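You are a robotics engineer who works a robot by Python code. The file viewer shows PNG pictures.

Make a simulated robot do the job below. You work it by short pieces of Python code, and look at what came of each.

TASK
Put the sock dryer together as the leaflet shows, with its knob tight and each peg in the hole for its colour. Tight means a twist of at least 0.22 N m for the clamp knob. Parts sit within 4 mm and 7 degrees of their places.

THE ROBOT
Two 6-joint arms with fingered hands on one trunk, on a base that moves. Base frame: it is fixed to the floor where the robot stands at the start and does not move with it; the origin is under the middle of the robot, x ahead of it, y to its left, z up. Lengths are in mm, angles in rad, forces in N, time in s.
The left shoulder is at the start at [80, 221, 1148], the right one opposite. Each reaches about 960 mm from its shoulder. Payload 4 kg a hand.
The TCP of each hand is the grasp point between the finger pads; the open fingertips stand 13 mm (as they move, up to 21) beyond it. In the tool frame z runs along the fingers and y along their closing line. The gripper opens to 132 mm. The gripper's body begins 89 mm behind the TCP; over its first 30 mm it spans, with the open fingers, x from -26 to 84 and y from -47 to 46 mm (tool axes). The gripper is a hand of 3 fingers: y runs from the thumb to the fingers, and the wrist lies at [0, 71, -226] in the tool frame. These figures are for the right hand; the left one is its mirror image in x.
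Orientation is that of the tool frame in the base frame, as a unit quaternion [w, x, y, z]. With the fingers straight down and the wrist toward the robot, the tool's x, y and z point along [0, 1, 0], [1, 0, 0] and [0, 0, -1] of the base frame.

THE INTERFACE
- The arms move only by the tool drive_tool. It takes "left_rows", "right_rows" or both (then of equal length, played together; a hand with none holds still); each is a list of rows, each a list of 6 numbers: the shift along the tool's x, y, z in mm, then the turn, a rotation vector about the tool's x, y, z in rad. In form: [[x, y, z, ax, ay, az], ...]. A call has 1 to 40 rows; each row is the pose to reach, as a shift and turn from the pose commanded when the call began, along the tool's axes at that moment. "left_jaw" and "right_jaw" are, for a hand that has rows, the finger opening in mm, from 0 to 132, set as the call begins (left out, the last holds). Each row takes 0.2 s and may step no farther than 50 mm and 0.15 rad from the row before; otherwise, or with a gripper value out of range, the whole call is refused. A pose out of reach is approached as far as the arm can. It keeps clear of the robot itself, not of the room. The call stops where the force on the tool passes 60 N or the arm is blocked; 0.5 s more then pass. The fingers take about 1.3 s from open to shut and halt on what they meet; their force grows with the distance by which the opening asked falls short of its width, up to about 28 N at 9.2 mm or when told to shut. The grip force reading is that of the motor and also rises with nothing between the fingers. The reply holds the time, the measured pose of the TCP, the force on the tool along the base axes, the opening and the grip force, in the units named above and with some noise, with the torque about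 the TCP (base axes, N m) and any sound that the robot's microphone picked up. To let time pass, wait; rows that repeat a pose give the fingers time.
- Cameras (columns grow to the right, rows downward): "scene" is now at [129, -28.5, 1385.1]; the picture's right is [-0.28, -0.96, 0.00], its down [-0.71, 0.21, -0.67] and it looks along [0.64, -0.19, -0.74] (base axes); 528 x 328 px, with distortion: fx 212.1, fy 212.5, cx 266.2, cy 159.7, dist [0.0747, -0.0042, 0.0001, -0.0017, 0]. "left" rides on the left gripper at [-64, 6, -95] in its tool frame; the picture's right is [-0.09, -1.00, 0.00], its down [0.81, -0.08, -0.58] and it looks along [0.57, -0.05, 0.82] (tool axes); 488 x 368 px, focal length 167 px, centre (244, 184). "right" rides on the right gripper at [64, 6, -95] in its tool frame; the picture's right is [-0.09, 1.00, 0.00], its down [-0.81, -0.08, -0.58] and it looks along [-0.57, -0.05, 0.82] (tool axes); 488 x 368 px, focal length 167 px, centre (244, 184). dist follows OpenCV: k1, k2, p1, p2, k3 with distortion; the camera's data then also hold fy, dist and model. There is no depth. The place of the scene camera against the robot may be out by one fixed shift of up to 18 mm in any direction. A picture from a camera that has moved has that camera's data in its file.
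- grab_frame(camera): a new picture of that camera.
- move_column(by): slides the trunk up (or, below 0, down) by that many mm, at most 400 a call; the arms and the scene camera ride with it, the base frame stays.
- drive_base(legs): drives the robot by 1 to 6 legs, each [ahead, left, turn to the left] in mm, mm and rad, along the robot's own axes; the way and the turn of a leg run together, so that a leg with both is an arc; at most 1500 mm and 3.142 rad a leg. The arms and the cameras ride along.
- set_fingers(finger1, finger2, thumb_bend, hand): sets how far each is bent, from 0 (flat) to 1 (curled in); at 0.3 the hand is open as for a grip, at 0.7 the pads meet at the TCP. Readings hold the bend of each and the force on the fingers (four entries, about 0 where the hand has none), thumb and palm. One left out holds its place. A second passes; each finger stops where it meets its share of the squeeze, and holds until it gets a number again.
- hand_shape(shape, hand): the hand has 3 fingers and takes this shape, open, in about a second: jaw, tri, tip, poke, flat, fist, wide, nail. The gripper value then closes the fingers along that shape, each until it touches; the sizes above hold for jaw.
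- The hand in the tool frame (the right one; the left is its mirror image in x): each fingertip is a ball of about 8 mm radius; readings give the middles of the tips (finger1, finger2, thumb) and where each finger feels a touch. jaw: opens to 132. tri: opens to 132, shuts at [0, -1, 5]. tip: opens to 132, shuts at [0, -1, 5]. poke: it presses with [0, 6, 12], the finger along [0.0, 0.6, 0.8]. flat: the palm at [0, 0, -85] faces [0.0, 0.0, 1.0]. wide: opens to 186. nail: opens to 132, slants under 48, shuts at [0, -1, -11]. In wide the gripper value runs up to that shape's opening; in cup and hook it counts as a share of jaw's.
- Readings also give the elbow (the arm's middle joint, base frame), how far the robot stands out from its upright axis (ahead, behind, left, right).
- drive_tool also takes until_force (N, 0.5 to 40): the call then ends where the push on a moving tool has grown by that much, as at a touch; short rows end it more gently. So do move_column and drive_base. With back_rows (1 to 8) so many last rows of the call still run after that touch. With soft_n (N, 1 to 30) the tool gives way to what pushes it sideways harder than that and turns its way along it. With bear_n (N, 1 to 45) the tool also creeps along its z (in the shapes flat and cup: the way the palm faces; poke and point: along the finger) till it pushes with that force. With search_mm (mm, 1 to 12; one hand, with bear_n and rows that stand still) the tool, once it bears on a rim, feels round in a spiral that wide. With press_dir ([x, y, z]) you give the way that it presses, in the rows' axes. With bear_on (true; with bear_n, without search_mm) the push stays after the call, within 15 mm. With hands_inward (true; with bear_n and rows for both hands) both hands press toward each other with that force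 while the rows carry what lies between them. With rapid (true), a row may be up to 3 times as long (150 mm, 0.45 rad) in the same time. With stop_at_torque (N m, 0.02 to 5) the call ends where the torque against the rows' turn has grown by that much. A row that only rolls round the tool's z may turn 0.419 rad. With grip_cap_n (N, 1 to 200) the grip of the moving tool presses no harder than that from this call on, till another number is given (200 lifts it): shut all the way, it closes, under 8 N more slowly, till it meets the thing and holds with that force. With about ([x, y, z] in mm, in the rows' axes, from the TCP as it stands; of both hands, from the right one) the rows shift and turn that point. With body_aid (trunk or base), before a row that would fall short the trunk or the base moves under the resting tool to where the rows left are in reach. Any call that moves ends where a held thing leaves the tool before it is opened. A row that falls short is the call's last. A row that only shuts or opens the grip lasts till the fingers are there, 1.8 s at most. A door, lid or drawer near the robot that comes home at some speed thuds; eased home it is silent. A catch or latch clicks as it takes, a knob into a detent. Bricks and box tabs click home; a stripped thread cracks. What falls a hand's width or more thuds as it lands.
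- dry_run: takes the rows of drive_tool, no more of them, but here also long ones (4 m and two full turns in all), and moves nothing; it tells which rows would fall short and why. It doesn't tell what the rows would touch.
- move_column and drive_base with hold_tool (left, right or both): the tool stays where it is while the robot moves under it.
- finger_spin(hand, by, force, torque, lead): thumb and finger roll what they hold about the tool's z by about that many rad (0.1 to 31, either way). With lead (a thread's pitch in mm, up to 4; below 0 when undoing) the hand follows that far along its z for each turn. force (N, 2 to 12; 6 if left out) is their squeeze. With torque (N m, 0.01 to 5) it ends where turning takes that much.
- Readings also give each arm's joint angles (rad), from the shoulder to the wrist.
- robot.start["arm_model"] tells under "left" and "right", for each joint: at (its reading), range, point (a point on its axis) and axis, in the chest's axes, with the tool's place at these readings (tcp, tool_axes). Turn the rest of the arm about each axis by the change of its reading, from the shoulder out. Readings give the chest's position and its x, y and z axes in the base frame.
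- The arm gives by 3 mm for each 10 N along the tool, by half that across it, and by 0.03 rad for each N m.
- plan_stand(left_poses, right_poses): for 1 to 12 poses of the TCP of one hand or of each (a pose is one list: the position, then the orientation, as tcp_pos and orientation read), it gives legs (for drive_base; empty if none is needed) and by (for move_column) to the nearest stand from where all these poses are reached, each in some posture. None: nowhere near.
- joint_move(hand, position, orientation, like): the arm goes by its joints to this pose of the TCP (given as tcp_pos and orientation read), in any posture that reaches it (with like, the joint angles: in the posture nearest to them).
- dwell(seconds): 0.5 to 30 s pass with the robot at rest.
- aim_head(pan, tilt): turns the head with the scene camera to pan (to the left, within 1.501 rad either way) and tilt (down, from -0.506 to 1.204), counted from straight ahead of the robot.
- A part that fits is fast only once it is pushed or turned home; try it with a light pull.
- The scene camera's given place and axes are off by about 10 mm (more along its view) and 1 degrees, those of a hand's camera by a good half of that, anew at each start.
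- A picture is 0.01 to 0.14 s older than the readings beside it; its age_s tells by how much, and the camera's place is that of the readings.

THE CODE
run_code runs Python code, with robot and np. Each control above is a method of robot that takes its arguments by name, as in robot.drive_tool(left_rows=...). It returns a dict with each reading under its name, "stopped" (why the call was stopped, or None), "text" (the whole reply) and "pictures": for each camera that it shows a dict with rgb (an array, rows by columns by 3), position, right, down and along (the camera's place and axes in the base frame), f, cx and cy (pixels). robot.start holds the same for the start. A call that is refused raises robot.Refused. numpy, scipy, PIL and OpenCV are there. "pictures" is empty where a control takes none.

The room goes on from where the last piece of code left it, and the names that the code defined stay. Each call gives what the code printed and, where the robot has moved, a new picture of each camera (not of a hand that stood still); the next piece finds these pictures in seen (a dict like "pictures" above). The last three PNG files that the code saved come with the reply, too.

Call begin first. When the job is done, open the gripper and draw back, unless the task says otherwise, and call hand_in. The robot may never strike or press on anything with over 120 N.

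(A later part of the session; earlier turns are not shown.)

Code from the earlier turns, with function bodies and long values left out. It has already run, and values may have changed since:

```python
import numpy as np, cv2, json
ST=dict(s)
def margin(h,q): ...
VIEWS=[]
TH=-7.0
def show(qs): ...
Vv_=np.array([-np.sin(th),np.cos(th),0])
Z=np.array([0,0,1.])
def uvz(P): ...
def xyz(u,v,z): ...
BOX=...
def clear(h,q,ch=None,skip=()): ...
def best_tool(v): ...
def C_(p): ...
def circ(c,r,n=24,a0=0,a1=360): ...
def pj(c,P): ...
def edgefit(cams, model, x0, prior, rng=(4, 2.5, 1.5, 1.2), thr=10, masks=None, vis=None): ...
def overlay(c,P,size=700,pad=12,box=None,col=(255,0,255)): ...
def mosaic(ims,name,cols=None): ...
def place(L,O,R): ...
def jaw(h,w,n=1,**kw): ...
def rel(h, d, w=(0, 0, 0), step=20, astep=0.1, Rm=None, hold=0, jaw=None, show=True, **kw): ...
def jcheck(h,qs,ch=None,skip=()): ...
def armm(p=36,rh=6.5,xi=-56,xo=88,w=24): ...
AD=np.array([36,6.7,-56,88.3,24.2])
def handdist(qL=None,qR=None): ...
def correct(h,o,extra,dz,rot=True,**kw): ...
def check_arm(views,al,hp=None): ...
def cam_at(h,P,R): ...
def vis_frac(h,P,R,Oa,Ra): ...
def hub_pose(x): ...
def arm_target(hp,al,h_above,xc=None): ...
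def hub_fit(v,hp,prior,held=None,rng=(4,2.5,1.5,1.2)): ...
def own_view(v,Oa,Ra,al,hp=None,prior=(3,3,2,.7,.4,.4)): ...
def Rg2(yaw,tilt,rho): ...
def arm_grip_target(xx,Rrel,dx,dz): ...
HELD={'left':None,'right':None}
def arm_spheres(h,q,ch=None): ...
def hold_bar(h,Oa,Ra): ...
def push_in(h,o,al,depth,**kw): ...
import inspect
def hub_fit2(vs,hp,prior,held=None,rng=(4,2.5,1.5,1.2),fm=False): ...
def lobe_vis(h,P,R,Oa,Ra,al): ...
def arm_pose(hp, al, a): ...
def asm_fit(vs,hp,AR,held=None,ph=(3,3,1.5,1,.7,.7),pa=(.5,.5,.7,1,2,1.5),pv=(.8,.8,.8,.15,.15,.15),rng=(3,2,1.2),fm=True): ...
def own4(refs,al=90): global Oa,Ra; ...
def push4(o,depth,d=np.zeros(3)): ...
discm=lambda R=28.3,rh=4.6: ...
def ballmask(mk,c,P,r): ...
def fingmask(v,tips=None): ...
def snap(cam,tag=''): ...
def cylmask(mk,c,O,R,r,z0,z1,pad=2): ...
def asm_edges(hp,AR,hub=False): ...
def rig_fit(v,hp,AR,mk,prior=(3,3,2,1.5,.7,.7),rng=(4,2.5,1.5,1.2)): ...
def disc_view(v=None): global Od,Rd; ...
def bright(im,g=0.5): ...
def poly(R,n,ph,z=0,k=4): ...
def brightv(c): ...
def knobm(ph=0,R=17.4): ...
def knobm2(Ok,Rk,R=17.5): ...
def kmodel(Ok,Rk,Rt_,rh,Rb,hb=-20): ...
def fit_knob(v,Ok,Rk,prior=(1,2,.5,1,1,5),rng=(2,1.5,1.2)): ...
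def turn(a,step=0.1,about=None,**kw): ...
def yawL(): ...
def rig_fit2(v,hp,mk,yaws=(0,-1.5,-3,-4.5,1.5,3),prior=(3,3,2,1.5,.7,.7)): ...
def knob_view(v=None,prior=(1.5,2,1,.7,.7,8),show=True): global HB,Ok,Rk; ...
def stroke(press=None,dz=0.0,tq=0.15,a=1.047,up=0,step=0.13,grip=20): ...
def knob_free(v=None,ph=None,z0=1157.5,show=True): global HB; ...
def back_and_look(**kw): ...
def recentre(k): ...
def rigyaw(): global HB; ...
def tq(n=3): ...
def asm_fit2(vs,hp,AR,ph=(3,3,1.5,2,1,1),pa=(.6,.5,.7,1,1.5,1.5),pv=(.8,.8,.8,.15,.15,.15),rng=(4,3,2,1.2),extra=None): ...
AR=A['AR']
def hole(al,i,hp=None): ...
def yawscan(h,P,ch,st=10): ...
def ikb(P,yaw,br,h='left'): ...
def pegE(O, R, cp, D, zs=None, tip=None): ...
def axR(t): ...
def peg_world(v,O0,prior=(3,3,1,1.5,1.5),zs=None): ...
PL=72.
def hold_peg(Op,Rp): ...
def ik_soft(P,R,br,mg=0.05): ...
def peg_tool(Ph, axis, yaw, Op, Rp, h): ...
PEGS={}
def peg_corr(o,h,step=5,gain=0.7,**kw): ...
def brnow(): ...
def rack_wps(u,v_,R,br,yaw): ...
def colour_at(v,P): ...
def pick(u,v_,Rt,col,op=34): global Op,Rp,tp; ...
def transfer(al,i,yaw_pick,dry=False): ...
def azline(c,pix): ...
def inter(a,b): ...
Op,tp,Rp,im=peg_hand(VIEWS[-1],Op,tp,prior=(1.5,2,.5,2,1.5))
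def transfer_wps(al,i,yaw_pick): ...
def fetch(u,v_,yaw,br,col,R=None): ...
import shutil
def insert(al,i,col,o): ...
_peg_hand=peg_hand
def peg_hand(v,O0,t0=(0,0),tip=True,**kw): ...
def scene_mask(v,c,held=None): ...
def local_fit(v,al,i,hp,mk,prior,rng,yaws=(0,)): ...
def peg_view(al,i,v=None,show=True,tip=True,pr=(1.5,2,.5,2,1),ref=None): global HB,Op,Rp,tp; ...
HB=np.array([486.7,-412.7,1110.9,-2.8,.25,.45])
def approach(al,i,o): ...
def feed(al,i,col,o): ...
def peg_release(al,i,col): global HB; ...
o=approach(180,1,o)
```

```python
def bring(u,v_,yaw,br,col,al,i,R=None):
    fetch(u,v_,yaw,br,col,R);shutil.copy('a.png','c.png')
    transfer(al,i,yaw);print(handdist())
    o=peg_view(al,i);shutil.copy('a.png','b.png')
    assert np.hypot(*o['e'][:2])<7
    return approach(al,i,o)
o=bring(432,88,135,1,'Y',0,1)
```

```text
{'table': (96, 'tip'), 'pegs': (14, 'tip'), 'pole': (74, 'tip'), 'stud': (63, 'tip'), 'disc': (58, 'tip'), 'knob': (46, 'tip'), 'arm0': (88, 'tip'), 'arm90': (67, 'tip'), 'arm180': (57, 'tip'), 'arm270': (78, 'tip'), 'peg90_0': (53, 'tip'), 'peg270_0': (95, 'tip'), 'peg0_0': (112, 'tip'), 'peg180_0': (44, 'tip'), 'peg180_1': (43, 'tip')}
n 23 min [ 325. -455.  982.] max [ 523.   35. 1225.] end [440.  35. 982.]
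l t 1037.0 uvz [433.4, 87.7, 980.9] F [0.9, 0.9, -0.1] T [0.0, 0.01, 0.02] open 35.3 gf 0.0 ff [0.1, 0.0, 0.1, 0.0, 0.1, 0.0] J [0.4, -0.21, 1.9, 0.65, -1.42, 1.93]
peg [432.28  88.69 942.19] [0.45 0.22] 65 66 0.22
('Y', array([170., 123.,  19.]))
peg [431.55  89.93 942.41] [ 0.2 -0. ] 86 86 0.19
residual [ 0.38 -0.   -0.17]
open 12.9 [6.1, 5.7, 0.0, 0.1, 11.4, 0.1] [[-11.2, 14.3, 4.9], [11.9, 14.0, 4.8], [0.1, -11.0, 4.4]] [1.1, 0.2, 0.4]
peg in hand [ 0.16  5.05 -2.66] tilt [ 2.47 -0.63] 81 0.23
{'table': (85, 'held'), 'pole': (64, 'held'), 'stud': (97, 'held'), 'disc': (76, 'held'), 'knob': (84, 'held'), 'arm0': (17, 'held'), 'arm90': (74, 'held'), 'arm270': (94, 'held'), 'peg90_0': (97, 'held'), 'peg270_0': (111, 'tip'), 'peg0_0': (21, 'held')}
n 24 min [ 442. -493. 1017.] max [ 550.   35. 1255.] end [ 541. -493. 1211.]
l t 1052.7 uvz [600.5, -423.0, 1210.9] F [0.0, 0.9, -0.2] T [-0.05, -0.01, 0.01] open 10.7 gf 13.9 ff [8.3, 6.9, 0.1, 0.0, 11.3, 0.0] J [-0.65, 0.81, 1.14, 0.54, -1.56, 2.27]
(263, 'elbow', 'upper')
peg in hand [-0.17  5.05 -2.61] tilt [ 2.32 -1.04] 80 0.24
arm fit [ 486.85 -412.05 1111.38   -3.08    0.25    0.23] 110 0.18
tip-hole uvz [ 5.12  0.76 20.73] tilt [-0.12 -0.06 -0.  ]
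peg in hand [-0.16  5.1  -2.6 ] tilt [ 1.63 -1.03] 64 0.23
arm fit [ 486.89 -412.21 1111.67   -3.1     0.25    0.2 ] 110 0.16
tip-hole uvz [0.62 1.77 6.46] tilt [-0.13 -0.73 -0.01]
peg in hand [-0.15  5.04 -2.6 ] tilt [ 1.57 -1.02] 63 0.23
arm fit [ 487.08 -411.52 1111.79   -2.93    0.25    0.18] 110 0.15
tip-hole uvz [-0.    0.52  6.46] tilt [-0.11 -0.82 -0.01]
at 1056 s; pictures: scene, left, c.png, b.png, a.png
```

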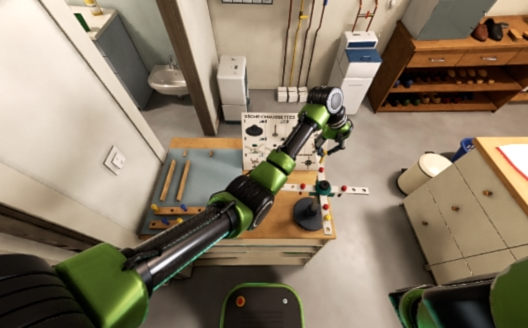

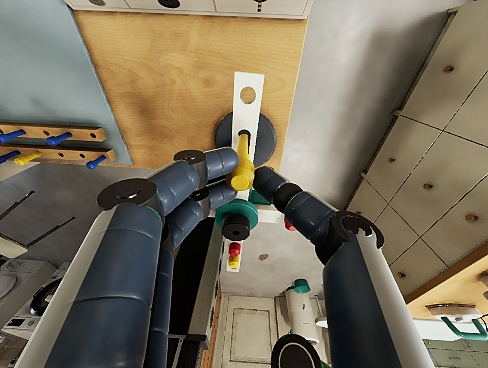

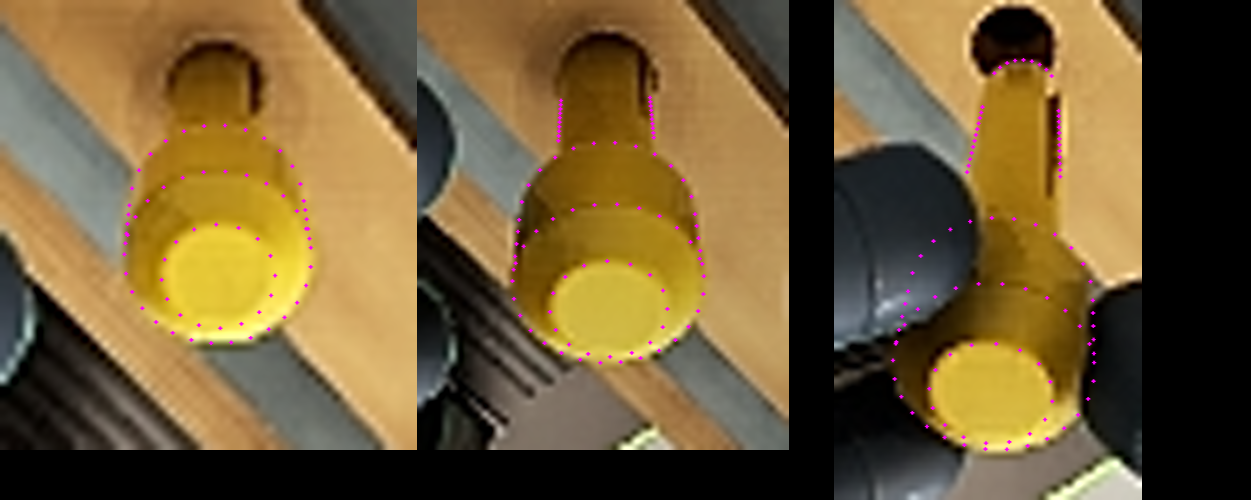

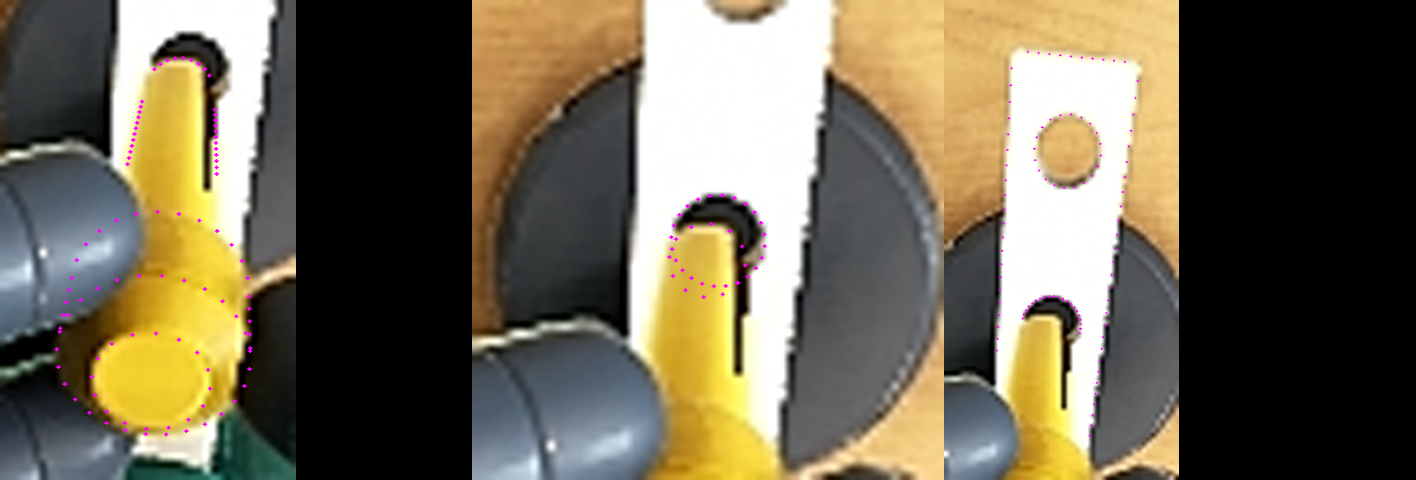

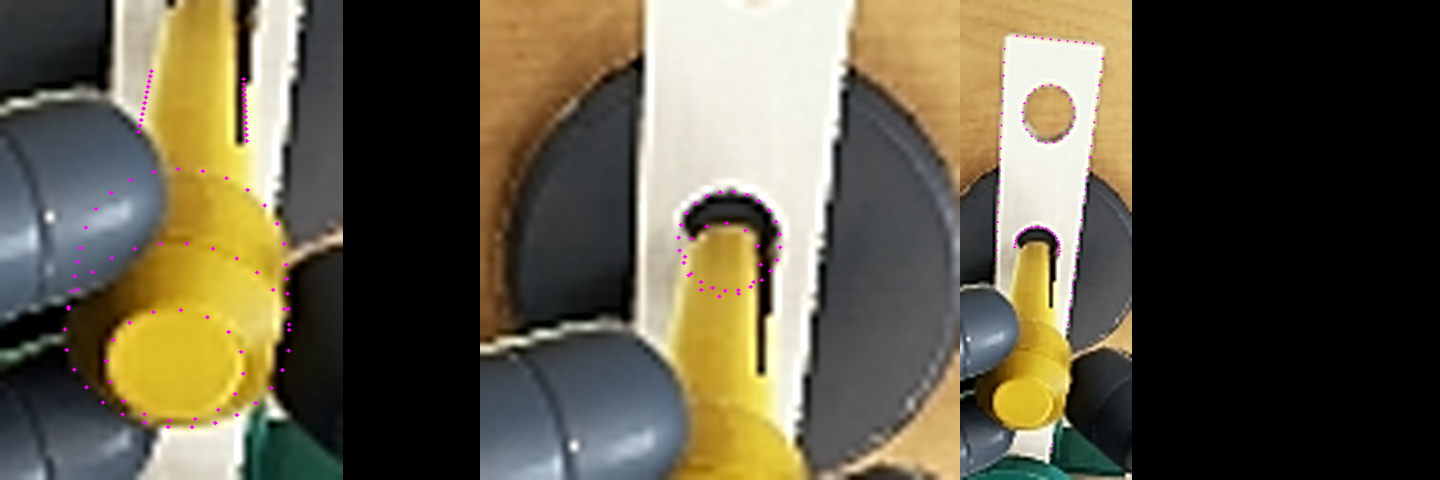

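```python
feed(0,1,'Y',o)
```

```text
>> ["stopped in row 6 (left hand): the force on the tool changed by as much as was asked; the commanded pose now lies on the row's line, as far along as the tool got"]
l t 1057.6 uvz [595.6, -425.0, 1192.1] F [0.0, -0.7, 1.0] T [0.04, -0.03, -0.03] open 10.8 gf 14.0 ff [9.0, 7.0, 0.1, 0.0, 11.7, 0.1] J [-0.66, 0.79, 1.13, 0.53, -1.53, 2.26]
STOPPED: stopped in row 6 (left hand): the force on the tool changed by as much as was asked; the commanded pose now lies on the row's line, as far along as the tool got
peg in hand [-0.12  4.9  -2.58] tilt [ 1.4  -1.01] 66 0.24
arm fit [ 486.16 -412.34 1111.69   -2.73    0.25    0.19] 108 0.14
tip-hole uvz [-0.72 -0.32  1.87] tilt [-0.12 -0.94 -0.01]
Traceback (most recent call last):
  File "code215", line 1, in <module>
    feed(0,1,'Y',o)
    ~~~~^^^^^^^^^^^
  File "code212", line 38, in feed
    assert not r['stopped'] and o['e'][2]<-9 and np.linalg.norm(tp-t0)<3,'not in'
           ^^^^^^^^^^^^^^^^^^^^^^^^^^^^^^^^^^^^^^^^^^^^^^^^^^^^^^^^^^^^^
AssertionError: not in
at 1058 s; pictures: scene, left, a.png
```

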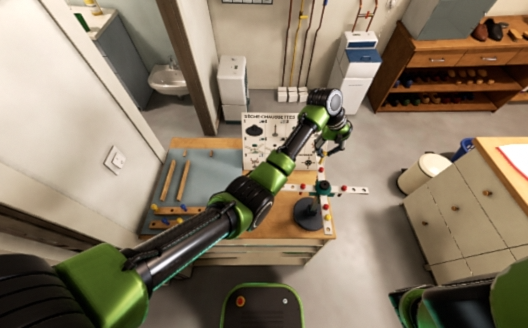

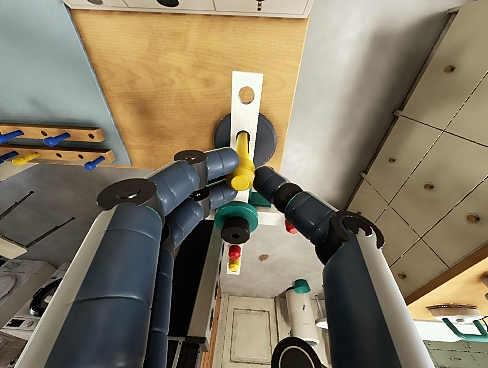

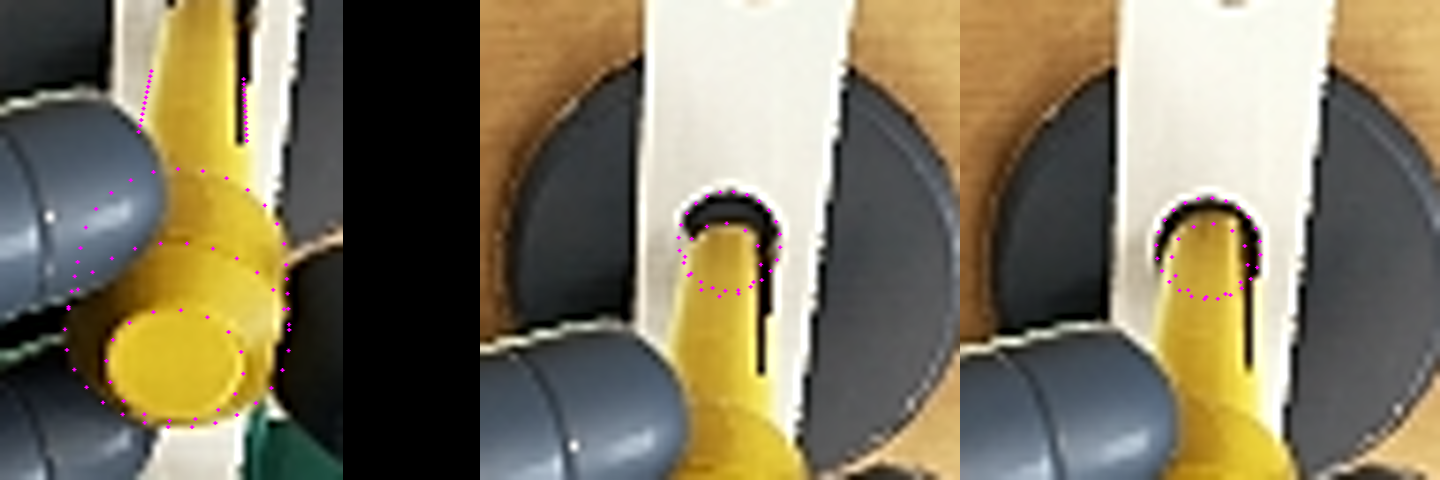

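```python
ref=o['ref']
o=peg_view(0,1,VIEWS[-1],tip=True,ref=np.r_[486.3,-412.3,1111.6,-2.75,.25,.2],show=False)
r=rel('left',-Z*6,step=0.75,until_force=2.5)
o2=peg_view(0,1,tip=False,ref=o['x']);print(ST['left_mean force'])
mosaic(o['ims'][:2]+o2['ims'][:2],'a.png')
```

```text
peg in hand [-0.22  4.91 -2.77] tilt [ 1.25 -2.1 ] 78 0.24
arm fit [ 486.15 -412.58 1111.78   -2.63    0.25    0.17] 103 0.14
tip-hole uvz [ 0.77 -0.18  1.95] tilt [-1.2  -1.02 -0.03]
l t 1060.2 uvz [595.3, -423.8, 1184.8] F [0.0, 0.0, 0.4] T [0.02, -0.01, -0.04] open 10.7 gf 14.1 ff [8.8, 7.0, 0.0, 0.1, 11.6, 0.0] J [-0.66, 0.78, 1.12, 0.53, -1.52, 2.25]
peg in hand [-0.27  4.91 -2.86] tilt [ 1.15 -1.97] 68 0.24
arm fit [ 486.69 -412.68 1111.75   -2.81    0.25    0.18] 78 0.16
tip-hole uvz [ 1.32 -0.08 -4.86] tilt [-1.09 -1.13 -0.03]
[-0.18, 0.05, -0.36]
at 1061 s; pictures: scene, left, a.png
```

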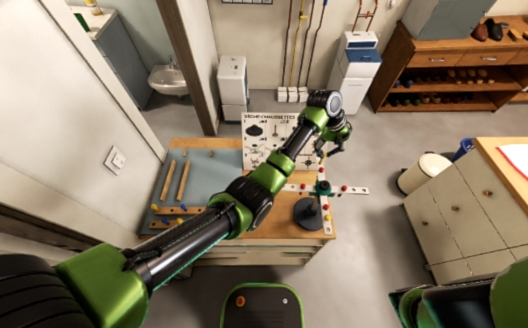

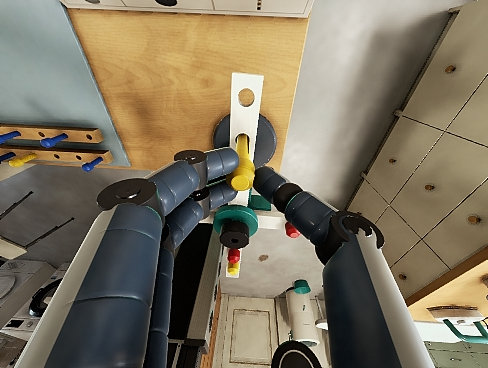

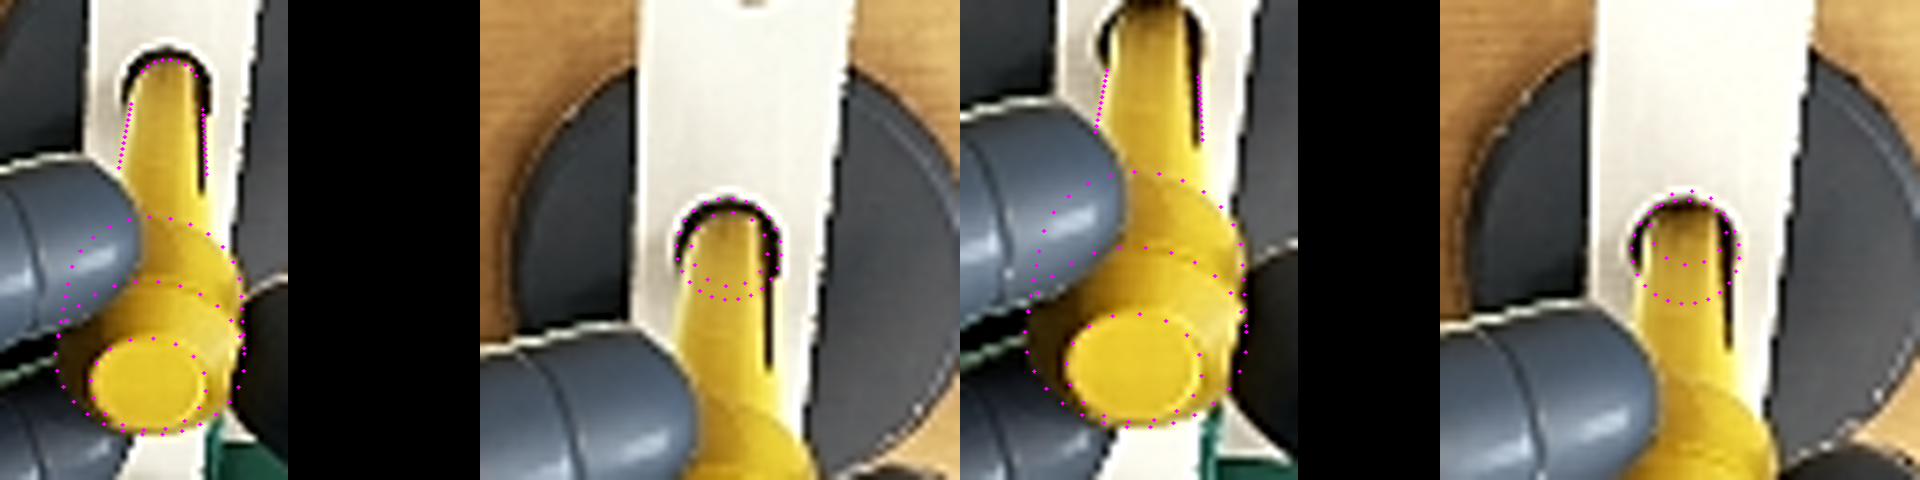

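```python
r=rel('left',-(o2['Rh'][:,2]+o2['Rw'][:,2])/2*(53.3+o2['e'][2]),step=2.5,until_force=2.5)
assert not r['stopped']
mosaic([peg_release(0,1,'Y')],'a.png')
PL=73.3
exec(inspect.getsource(_peg_hand).replace('def peg_hand','def _peg_hand').replace('-PL),4.85','-PL),5.15'))
def feed(al,i,col,o):
    assert np.hypot(*o['e'][:2])<1.0
    ims=o['ims'][:2];ref=o['ref']
    t0=tp.copy();r=rel('left',-o['Rh'][:,2]*(10+o['e'][2]),step=1.2,until_force=2.5,show=False)
    o=peg_view(al,i,show=False,tip=False,ref=ref);ims.append(o['ims'][1]);mosaic(ims,'a.png')
    assert not r['stopped'] and o['e'][2]<-7.5 and np.linalg.norm(tp-t0)<3,'not in'
    r=rel('left',-(o['Rh'][:,2]+o['Rw'][:,2])/2*(54.4+o['e'][2]),step=3,until_force=2.5)
    assert not r['stopped']
    ims.append(peg_release(al,i,col));mosaic(ims,'a.png')
```

```text
l t 1065.1 uvz [595.6, -424.0, 1137.8] F [-1.0, -0.3, -0.4] T [0.04, 0.0, 0.0] open 10.7 gf 14.4 ff [8.9, 7.2, 0.1, 0.0, 11.6, 0.0] J [-0.66, 0.76, 1.03, 0.54, -1.42, 2.19]
arm fit [ 487.33 -412.37 1111.43   -3.23    0.25    0.06] 108 0.18
peg [ 597.23 -418.77 1138.18] [0.38 0.1 ] 62 66 0.22
top over hole (out,side,up) [-0.05 -0.32 17.01]
at 1068 s; pictures: scene, left, a.png
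```

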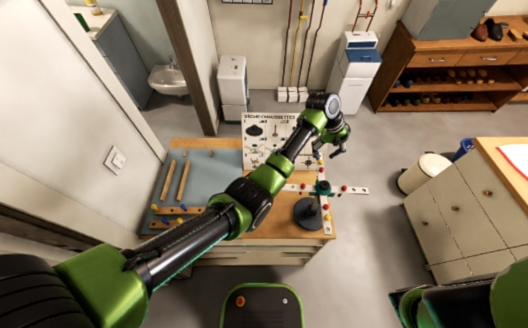

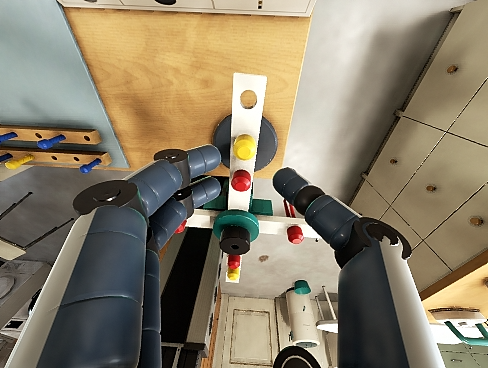

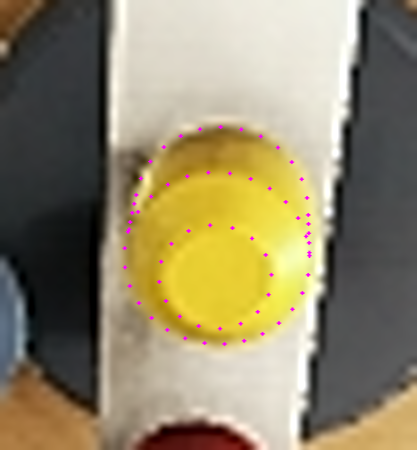

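```python
RW2=Rg2(TH+338,-7,7)
W=rack_wps(492,268,RW2,-1,338);print(show(W));print(jcheck('left',W))
for z_ in (939,960,985):
    q=ikb(xyz(493,268,z_),RW2,-1);print(round(margin('left',q),2),{k:v for k,v in clear('left',q).items() if v[0]<60})
```

```text
[[-0.66, 0.8, 1.14, 0.54, -1.55, 2.27], [-0.3, 0.3, 2.07, 0.61, -1.89, 2.47], [0.06, 0.02, 2.28, 0.61, -1.83, 2.43], [-0.29, 0.05, 2.25, -0.71, -1.94, -2.28], [-0.15, 0.07, 2.03, -0.62, -1.71, -2.24], [0.26, 0.19, 1.63, -0.72, -1.89, -1.58], [0.45, 0.22, 1.44, -0.53, -1.94, -0.92]]
{'table': (93, 'tip'), 'pegs': (11, 'tip'), 'wall': (17, 'knuckle'), 'switch': (32, 'wrist'), 'pole': (86, 'tip'), 'stud': (98, 'tip'), 'disc': (84, 'tip'), 'knob': (81, 'tip'), 'arm0': (56, 'tip'), 'arm90': (80, 'tip'), 'arm270': (102, 'tip'), 'peg90_0': (90, 'tip'), 'peg270_0': (104, 'tip'), 'peg0_0': (48, 'tip'), 'peg0_1': (41, 'tip')}
0.19 {'table': (50, 'tip'), 'pegs': (-20, 'tip'), 'wall': (11, 'knuckle'), 'switch': (25, 'wrist')}
0.13 {'pegs': (-11, 'tip'), 'wall': (11, 'knuckle'), 'switch': (25, 'wrist')}
0.07 {'pegs': (14, 'tip'), 'wall': (11, 'knuckle'), 'switch': (26, 'wrist')}
at 1068 s; pictures: none, as the robot has not moved
```

```python
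o=bring(492,268,338,-1,'Y',270,1,RW2)
```

```text
{'table': (93, 'tip'), 'pegs': (11, 'tip'), 'wall': (17, 'knuckle'), 'switch': (32, 'wrist'), 'pole': (86, 'tip'), 'stud': (98, 'tip'), 'disc': (84, 'tip'), 'knob': (81, 'tip'), 'arm0': (56, 'tip'), 'arm90': (80, 'tip'), 'arm270': (102, 'tip'), 'peg90_0': (90, 'tip'), 'peg270_0': (104, 'tip'), 'peg0_0': (48, 'tip'), 'peg0_1': (41, 'tip')}
n 74 min [ 464. -493.  982.] max [ 600.  200. 1243.] end [520. 200. 982.]
l t 1085.6 uvz [491.4, 261.7, 981.3] F [0.3, -0.2, -0.5] T [-0.01, 0.0, 0.0] open 33.2 gf 0.0 ff [0.0, 0.1, 0.0, 0.0, 0.1, 0.0] J [0.45, 0.21, 1.44, -0.53, -1.94, -0.92]
peg [493.56 268.02 943.08] [ 0.11 -0.33] 58 66 0.22
('Y', array([226., 196.,  47.]))
peg [493.86 267.74 943.56] [ 0.46 -0.91] 85 86 0.21
residual [-0.92  0.38  0.33]
open 11.1 [6.9, 6.6, 0.0, 0.0, 12.4, 0.0] [[-11.8, 9.9, 5.1], [12.3, 13.0, 4.6], [0.2, -14.0, 2.7]] [-0.4, -0.3, 0.2]
peg in hand [ 1.72  3.81 -3.13] tilt [ 6.94 -6.04] 87 0.21
{'table': (86, 'held'), 'wall': (20, 'knuckle'), 'switch': (45, 'palm'), 'pole': (64, 'held'), 'stud': (46, 'held'), 'disc': (48, 'held'), 'knob': (31, 'held'), 'arm0': (56, 'held'), 'arm90': (60, 'held'), 'arm180': (74, 'held'), 'arm270': (19, 'held'), 'peg90_0': (57, 'held'), 'peg270_0': (19, 'held'), 'peg0_0': (46, 'held'), 'peg180_0': (103, 'held'), 'peg0_1': (68, 'held')}
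n 40 min [ 418. -576. 1017.] max [ 534.  202. 1255.] end [ 418. -576. 1213.]
l t 1105.1 uvz [484.3, -521.3, 1211.1] F [0.2, -0.8, -0.2] T [0.01, 0.02, -0.01] open 10.2 gf 14.5 ff [8.2, 8.4, 0.0, 0.1, 12.0, 0.1] J [-0.99, 0.76, 1.24, -0.39, -1.56, -2.27]
(157, 'fore', 'upper')
peg in hand [ 1.97  3.71 -3.38] tilt [ 6.86 -5.77] 82 0.24
arm fit [ 486.45 -414.25 1110.53   -2.59    0.34    0.22] 122 0.17
tip-hole uvz [-1.82  1.82 20.81] tilt [ 0.25  0.33 -0.  ]
peg in hand [ 1.94  3.65 -3.41] tilt [ 6.48 -5.78] 70 0.24
arm fit [ 486.64 -414.23 1110.44   -2.64    0.34    0.21] 102 0.18
tip-hole uvz [-0.57  1.53  7.79] tilt [ 0.62 -0.24 -0.01]
peg in hand [ 1.92  3.64 -3.43] tilt [ 6.47 -5.78] 71 0.24
arm fit [ 486.74 -414.42 1110.51   -2.57    0.34    0.22] 107 0.18
tip-hole uvz [-0.28  0.08  7.74] tilt [ 0.62 -0.25 -0.01]
at 1108 s; pictures: scene, left, c.png, b.png, a.png
```

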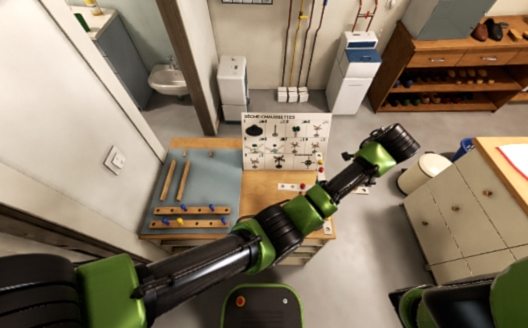

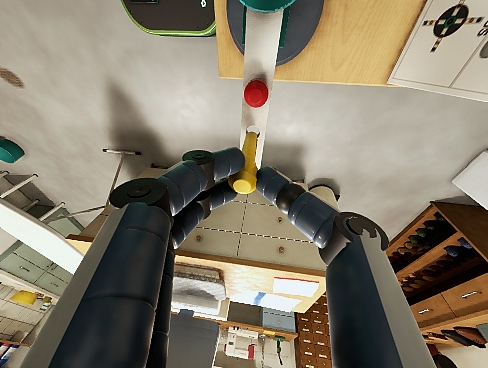

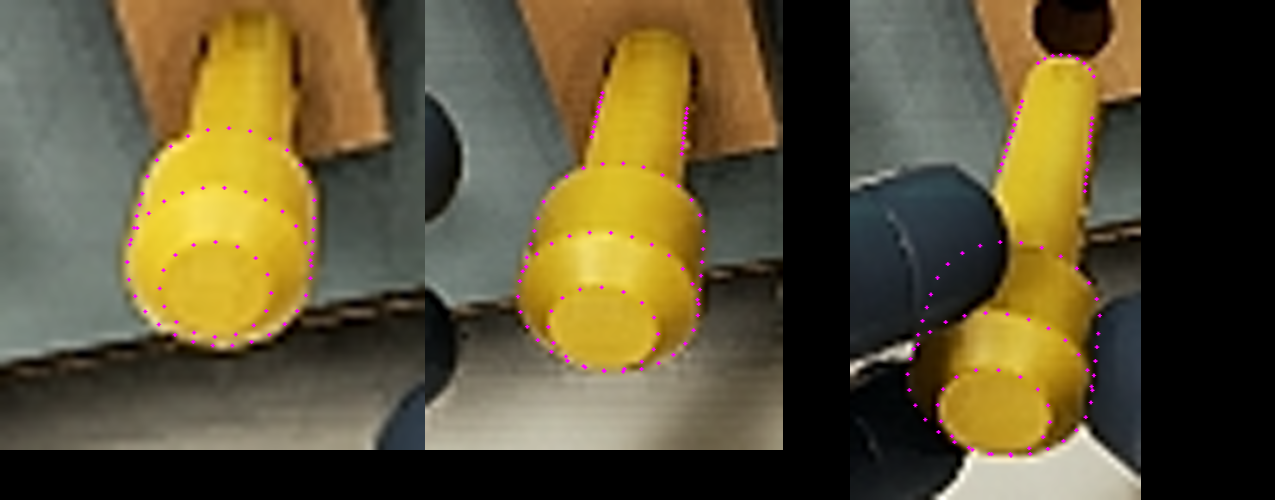

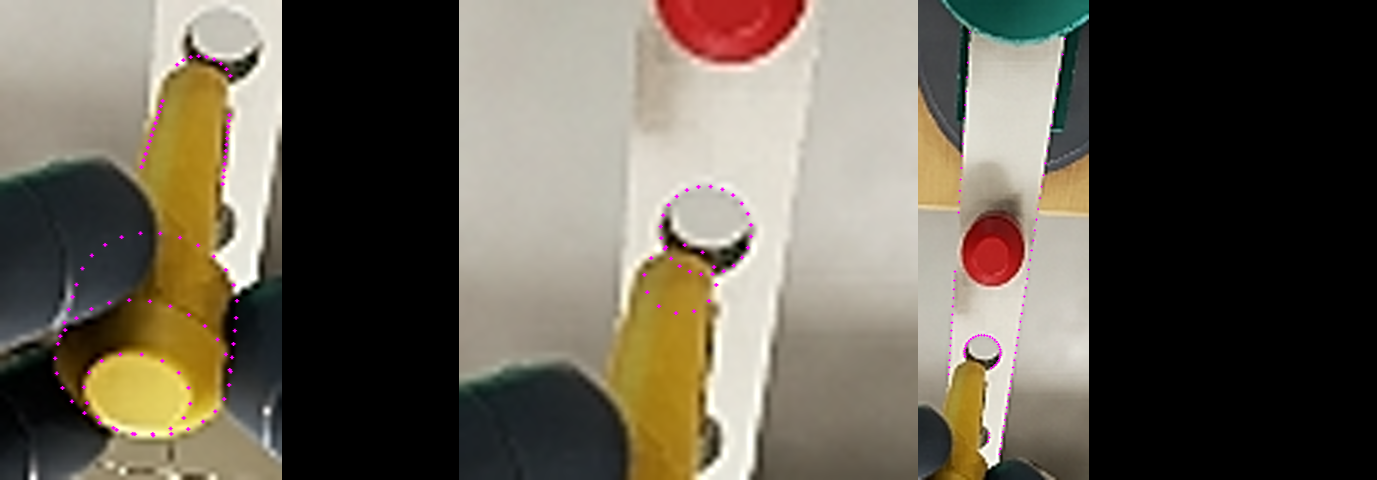

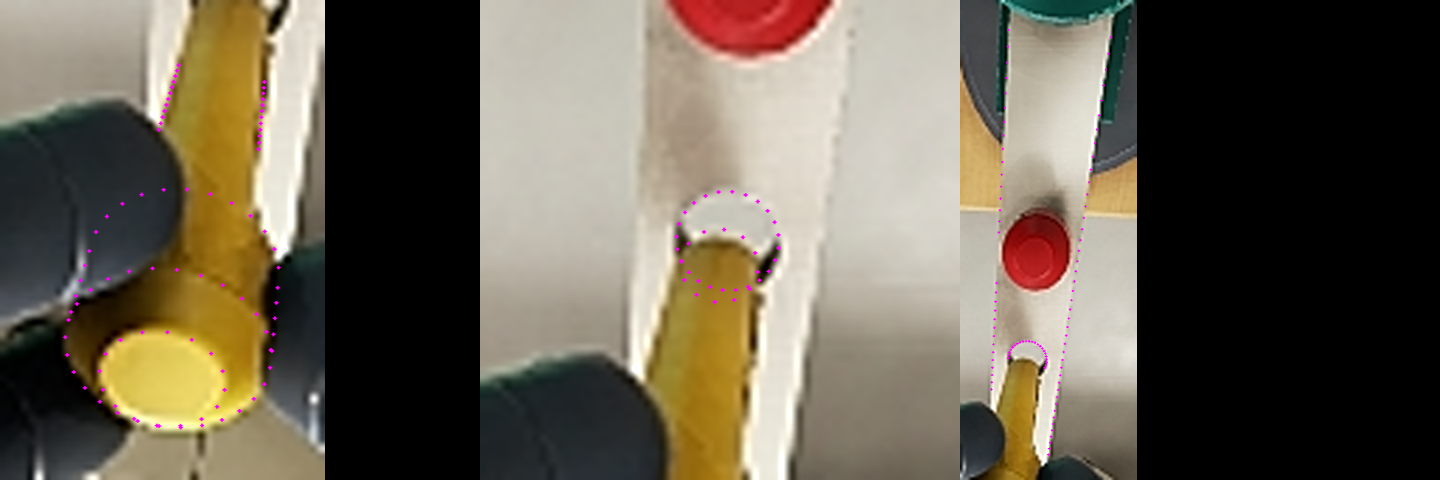

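```python
ref=o['ref']
def refine(al,i,o,v=None):
    ref=o['ref'];o=peg_view(al,i,v or o['v'],tip=True,ref=ref,pr=(.4,1.5,.2,1,1.5),show=False);im=o['ims'][:2]
    e=o['e']-o['Rh'][:,2]*(o['e']@o['Rh'][:,2])
    if np.linalg.norm(e)>0.5:
        rel('left',-e*0.9,Rm=o['Rm'],show=False);o=peg_view(al,i,tip=True,ref=ref,pr=(.4,1.5,.2,1,.5),show=False);im+=o['ims'][:2]
    mosaic(im,'a.png');o['ref']=ref;return o
o=refine(270,1,o)
```

```text
peg in hand [ 1.95  3.62 -3.48] tilt [ 6.2  -4.79] 82 0.24
arm fit [ 486.75 -414.44 1110.54   -2.58    0.33    0.22] 110 0.19
tip-hole uvz [-0.69 -1.16  7.75] tilt [ 0.96  0.72 -0.02]
peg in hand [ 1.95  3.55 -3.54] tilt [ 6.24 -4.97] 81 0.24
arm fit [ 486.16 -414.16 1110.5    -2.61    0.34    0.22] 105 0.2
tip-hole uvz [ 0.74 -0.56  7.51] tilt [ 0.92  0.48 -0.01]
at 1109 s; pictures: scene, a.png
```

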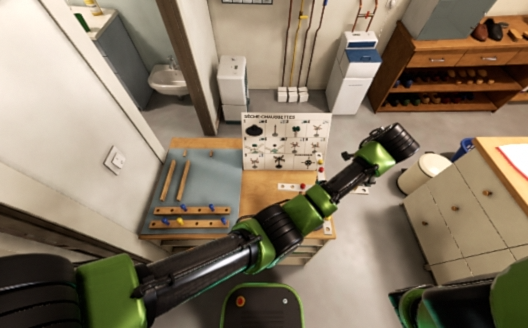

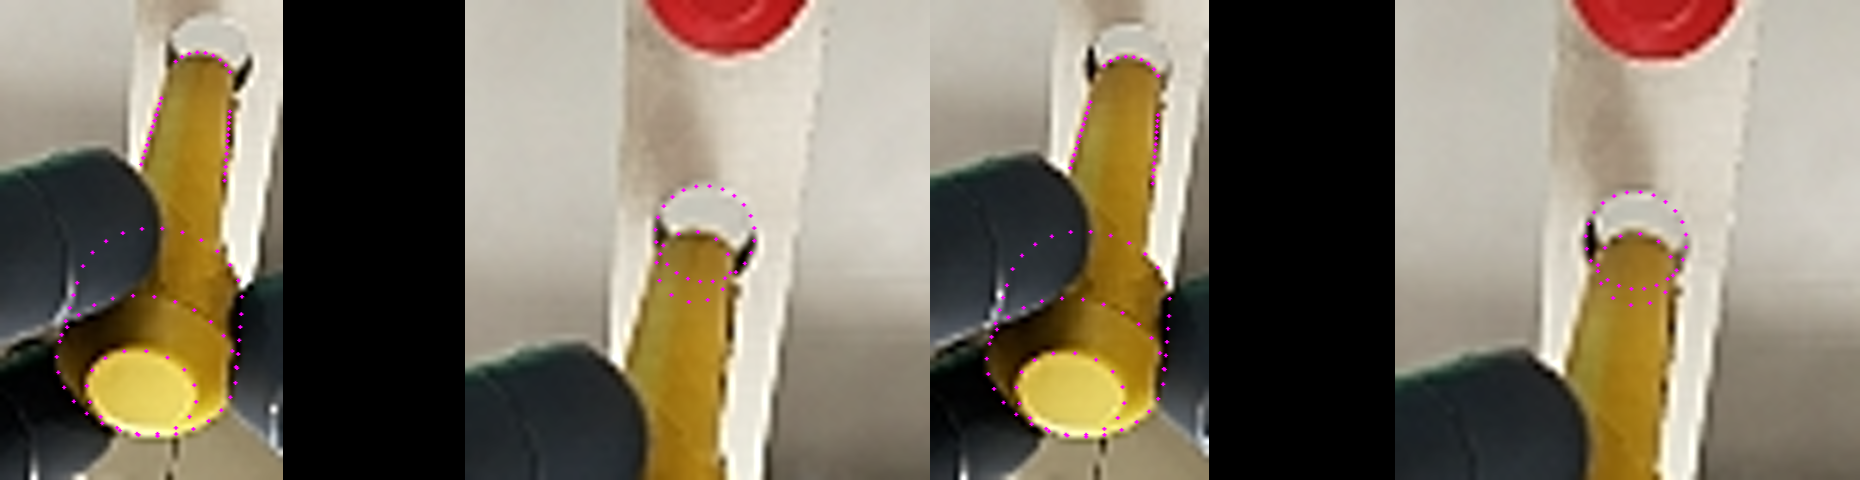

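```python
def closer(al,i,o,h=3.2):
    ref=o['ref'];ax=o['Rh'][:,2];hh=o['e']@ax;e=o['e']-ax*hh
    rel('left',-e*0.7-ax*(hh-h),Rm=o['Rm'],step=2,show=False);o=peg_view(al,i,tip=False,ref=ref,pr=(.3,1.5,.15,.7,.1),show=False);o['ref']=ref;mosaic(o['ims'][:2],'a.png');return o
o=closer(270,1,o)
if np.hypot(*o['e'][:2])>0.8:o=closer(270,1,o,3)
feed(270,1,'Y',o)
```

```text
peg in hand [ 1.97  3.54 -3.56] tilt [ 6.6  -4.97] 73 0.24
arm fit [ 485.94 -413.98 1110.29   -2.65    0.36    0.21] 91 0.19
tip-hole uvz [0.66 0.38 2.63] tilt [ 0.53  0.59 -0.01]
peg in hand [ 1.78  3.45 -3.75] tilt [ 6.02 -5.01] 72 0.24
arm fit [ 485.92 -414.22 1110.1    -2.6     0.37    0.21] 64 0.19
tip-hole uvz [-0.82  0.06 -9.73] tilt [ 1.18  0.46 -0.02]
l t 1117.4 uvz [485.8, -522.2, 1135.1] F [0.1, -1.3, 0.5] T [0.05, -0.02, 0.0] open 10.7 gf 10.2 ff [7.8, 7.4, 0.1, 0.0, 8.7, 0.0] J [-0.99, 0.72, 1.09, -0.4, -1.39, -2.2]
arm fit [ 486.13 -414.76 1110.36   -2.68    0.34    0.2 ] 109 0.17
peg [ 481.95 -524.71 1137.24] [ 0.41 -0.84] 61 66 0.18
top over hole (out,side,up) [-0.18  0.52 16.92]
at 1120 s; pictures: scene, left, a.png
```

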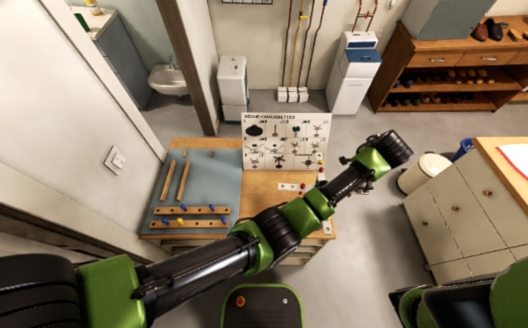

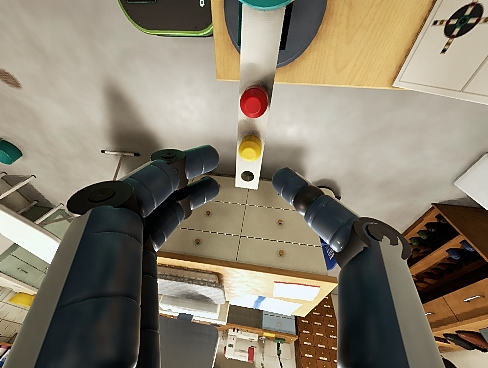

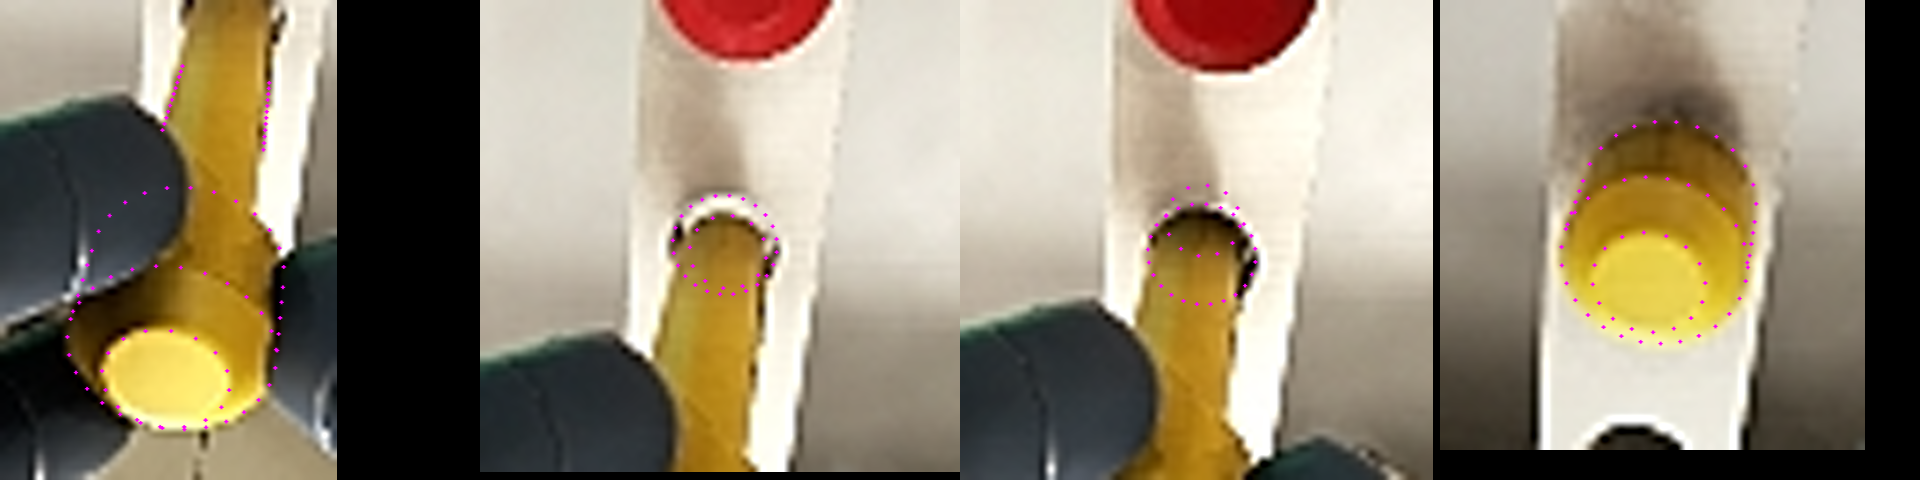

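```python
o=bring(432,148,255,-1,'Y',90,1)
shutil.copy('a.png','c.png')
o=refine(90,1,o)
```

```text
{'table': (96, 'tip'), 'pegs': (14, 'tip'), 'wall': (97, 'knuckle'), 'pole': (66, 'tip'), 'stud': (38, 'tip'), 'disc': (50, 'tip'), 'knob': (29, 'tip'), 'arm0': (56, 'tip'), 'arm90': (61, 'tip'), 'arm180': (66, 'tip'), 'arm270': (55, 'tip'), 'peg90_0': (50, 'tip'), 'peg270_0': (45, 'tip'), 'peg0_0': (41, 'tip'), 'peg180_0': (83, 'tip'), 'peg180_1': (110, 'tip'), 'peg0_1': (49, 'tip'), 'peg270_1': (42, 'tip')}
n 26 min [ 419. -578.  982.] max [ 522.   94. 1225.] end [447.  94. 982.]
l t 1126.8 uvz [434.6, 148.2, 980.8] F [1.2, 0.2, -0.8] T [0.01, 0.02, -0.05] open 35.8 gf 0.1 ff [0.0, 0.0, 0.0, 0.0, 0.0, 0.1] J [0.19, -0.18, 1.87, -0.63, -1.38, -2.0]
peg [433.12 147.3  942.94] [-0.06  0.36] 66 66 0.24
('Y', array([170., 125.,  21.]))
peg [432.84 147.08 942.82] [-1.    0.16] 86 86 0.21
residual [-0.59 -0.44 -0.29]
open 11.6 [5.9, 5.8, 0.1, 0.0, 11.9, 0.0] [[-11.9, 14.4, 5.0], [12.0, 14.7, 4.2], [-0.1, -9.9, 2.5]] [-0.1, -0.1, -0.5]
peg in hand [-1.33  3.14 -2.78] tilt [ 0.99 -0.48] 54 0.26
{'table': (85, 'held'), 'wall': (100, 'knuckle'), 'switch': (118, 'knuckle'), 'pole': (66, 'held'), 'stud': (96, 'held'), 'disc': (75, 'held'), 'knob': (83, 'held'), 'arm0': (93, 'held'), 'arm90': (19, 'held'), 'arm180': (82, 'held'), 'arm270': (119, 'held'), 'peg90_0': (21, 'held'), 'peg0_0': (109, 'tip'), 'peg180_0': (109, 'held')}
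n 22 min [ 447. -365. 1018.] max [ 523.   98. 1256.] end [ 454. -364. 1214.]
l t 1141.2 uvz [494.0, -308.2, 1216.3] F [0.9, 0.5, -0.9] T [-0.03, 0.01, -0.02] open 12.3 gf 14.0 ff [6.7, 7.0, 0.0, 0.0, 12.0, 0.0] J [-0.78, 0.38, 1.92, -0.42, -1.73, -2.62]
(241, 'wrist', 'upper')
peg in hand [-0.18  3.88 -2.81] tilt [ 0.57 -0.78] 62 0.26
arm fit [ 485.53 -414.9  1110.54   -2.92    0.22    0.22] 135 0.14
tip-hole uvz [-2.2  -2.47 24.05] tilt [ 0.59 -0.12 -0.01]
peg in hand [ 0.08  5.29 -2.86] tilt [ 0.92 -0.79] 69 0.24
arm fit [ 486.23 -414.25 1110.62   -3.      0.23    0.22] 112 0.15
tip-hole uvz [-1.18  0.08  6.57] tilt [-0.26 -0.22  0.  ]
peg in hand [ 0.19  5.3  -2.89] tilt [ 1.01 -0.8 ] 68 0.23
arm fit [ 485.36 -414.71 1110.36   -2.87    0.21    0.22] 111 0.15
tip-hole uvz [ 0.11 -0.23  6.92] tilt [-0.4  -0.25 -0.  ]
peg in hand [ 0.35  5.29 -2.92] tilt [ 1.04 -0.44] 78 0.23
arm fit [ 485.36 -414.72 1110.35   -2.87    0.21    0.22] 113 0.15
tip-hole uvz [ 0.11 -0.83  6.96] tilt [-0.41  0.1   0.  ]
peg in hand [ 0.36  5.31 -2.92] tilt [ 1.02 -0.52] 79 0.23
arm fit [ 485.54 -415.27 1110.67   -2.92    0.25    0.21] 109 0.15
tip-hole uvz [-0.25  0.5   6.4 ] tilt [-0.35  0.09  0.  ]
at 1146 s; pictures: scene, left, b.png, c.png, a.png
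```

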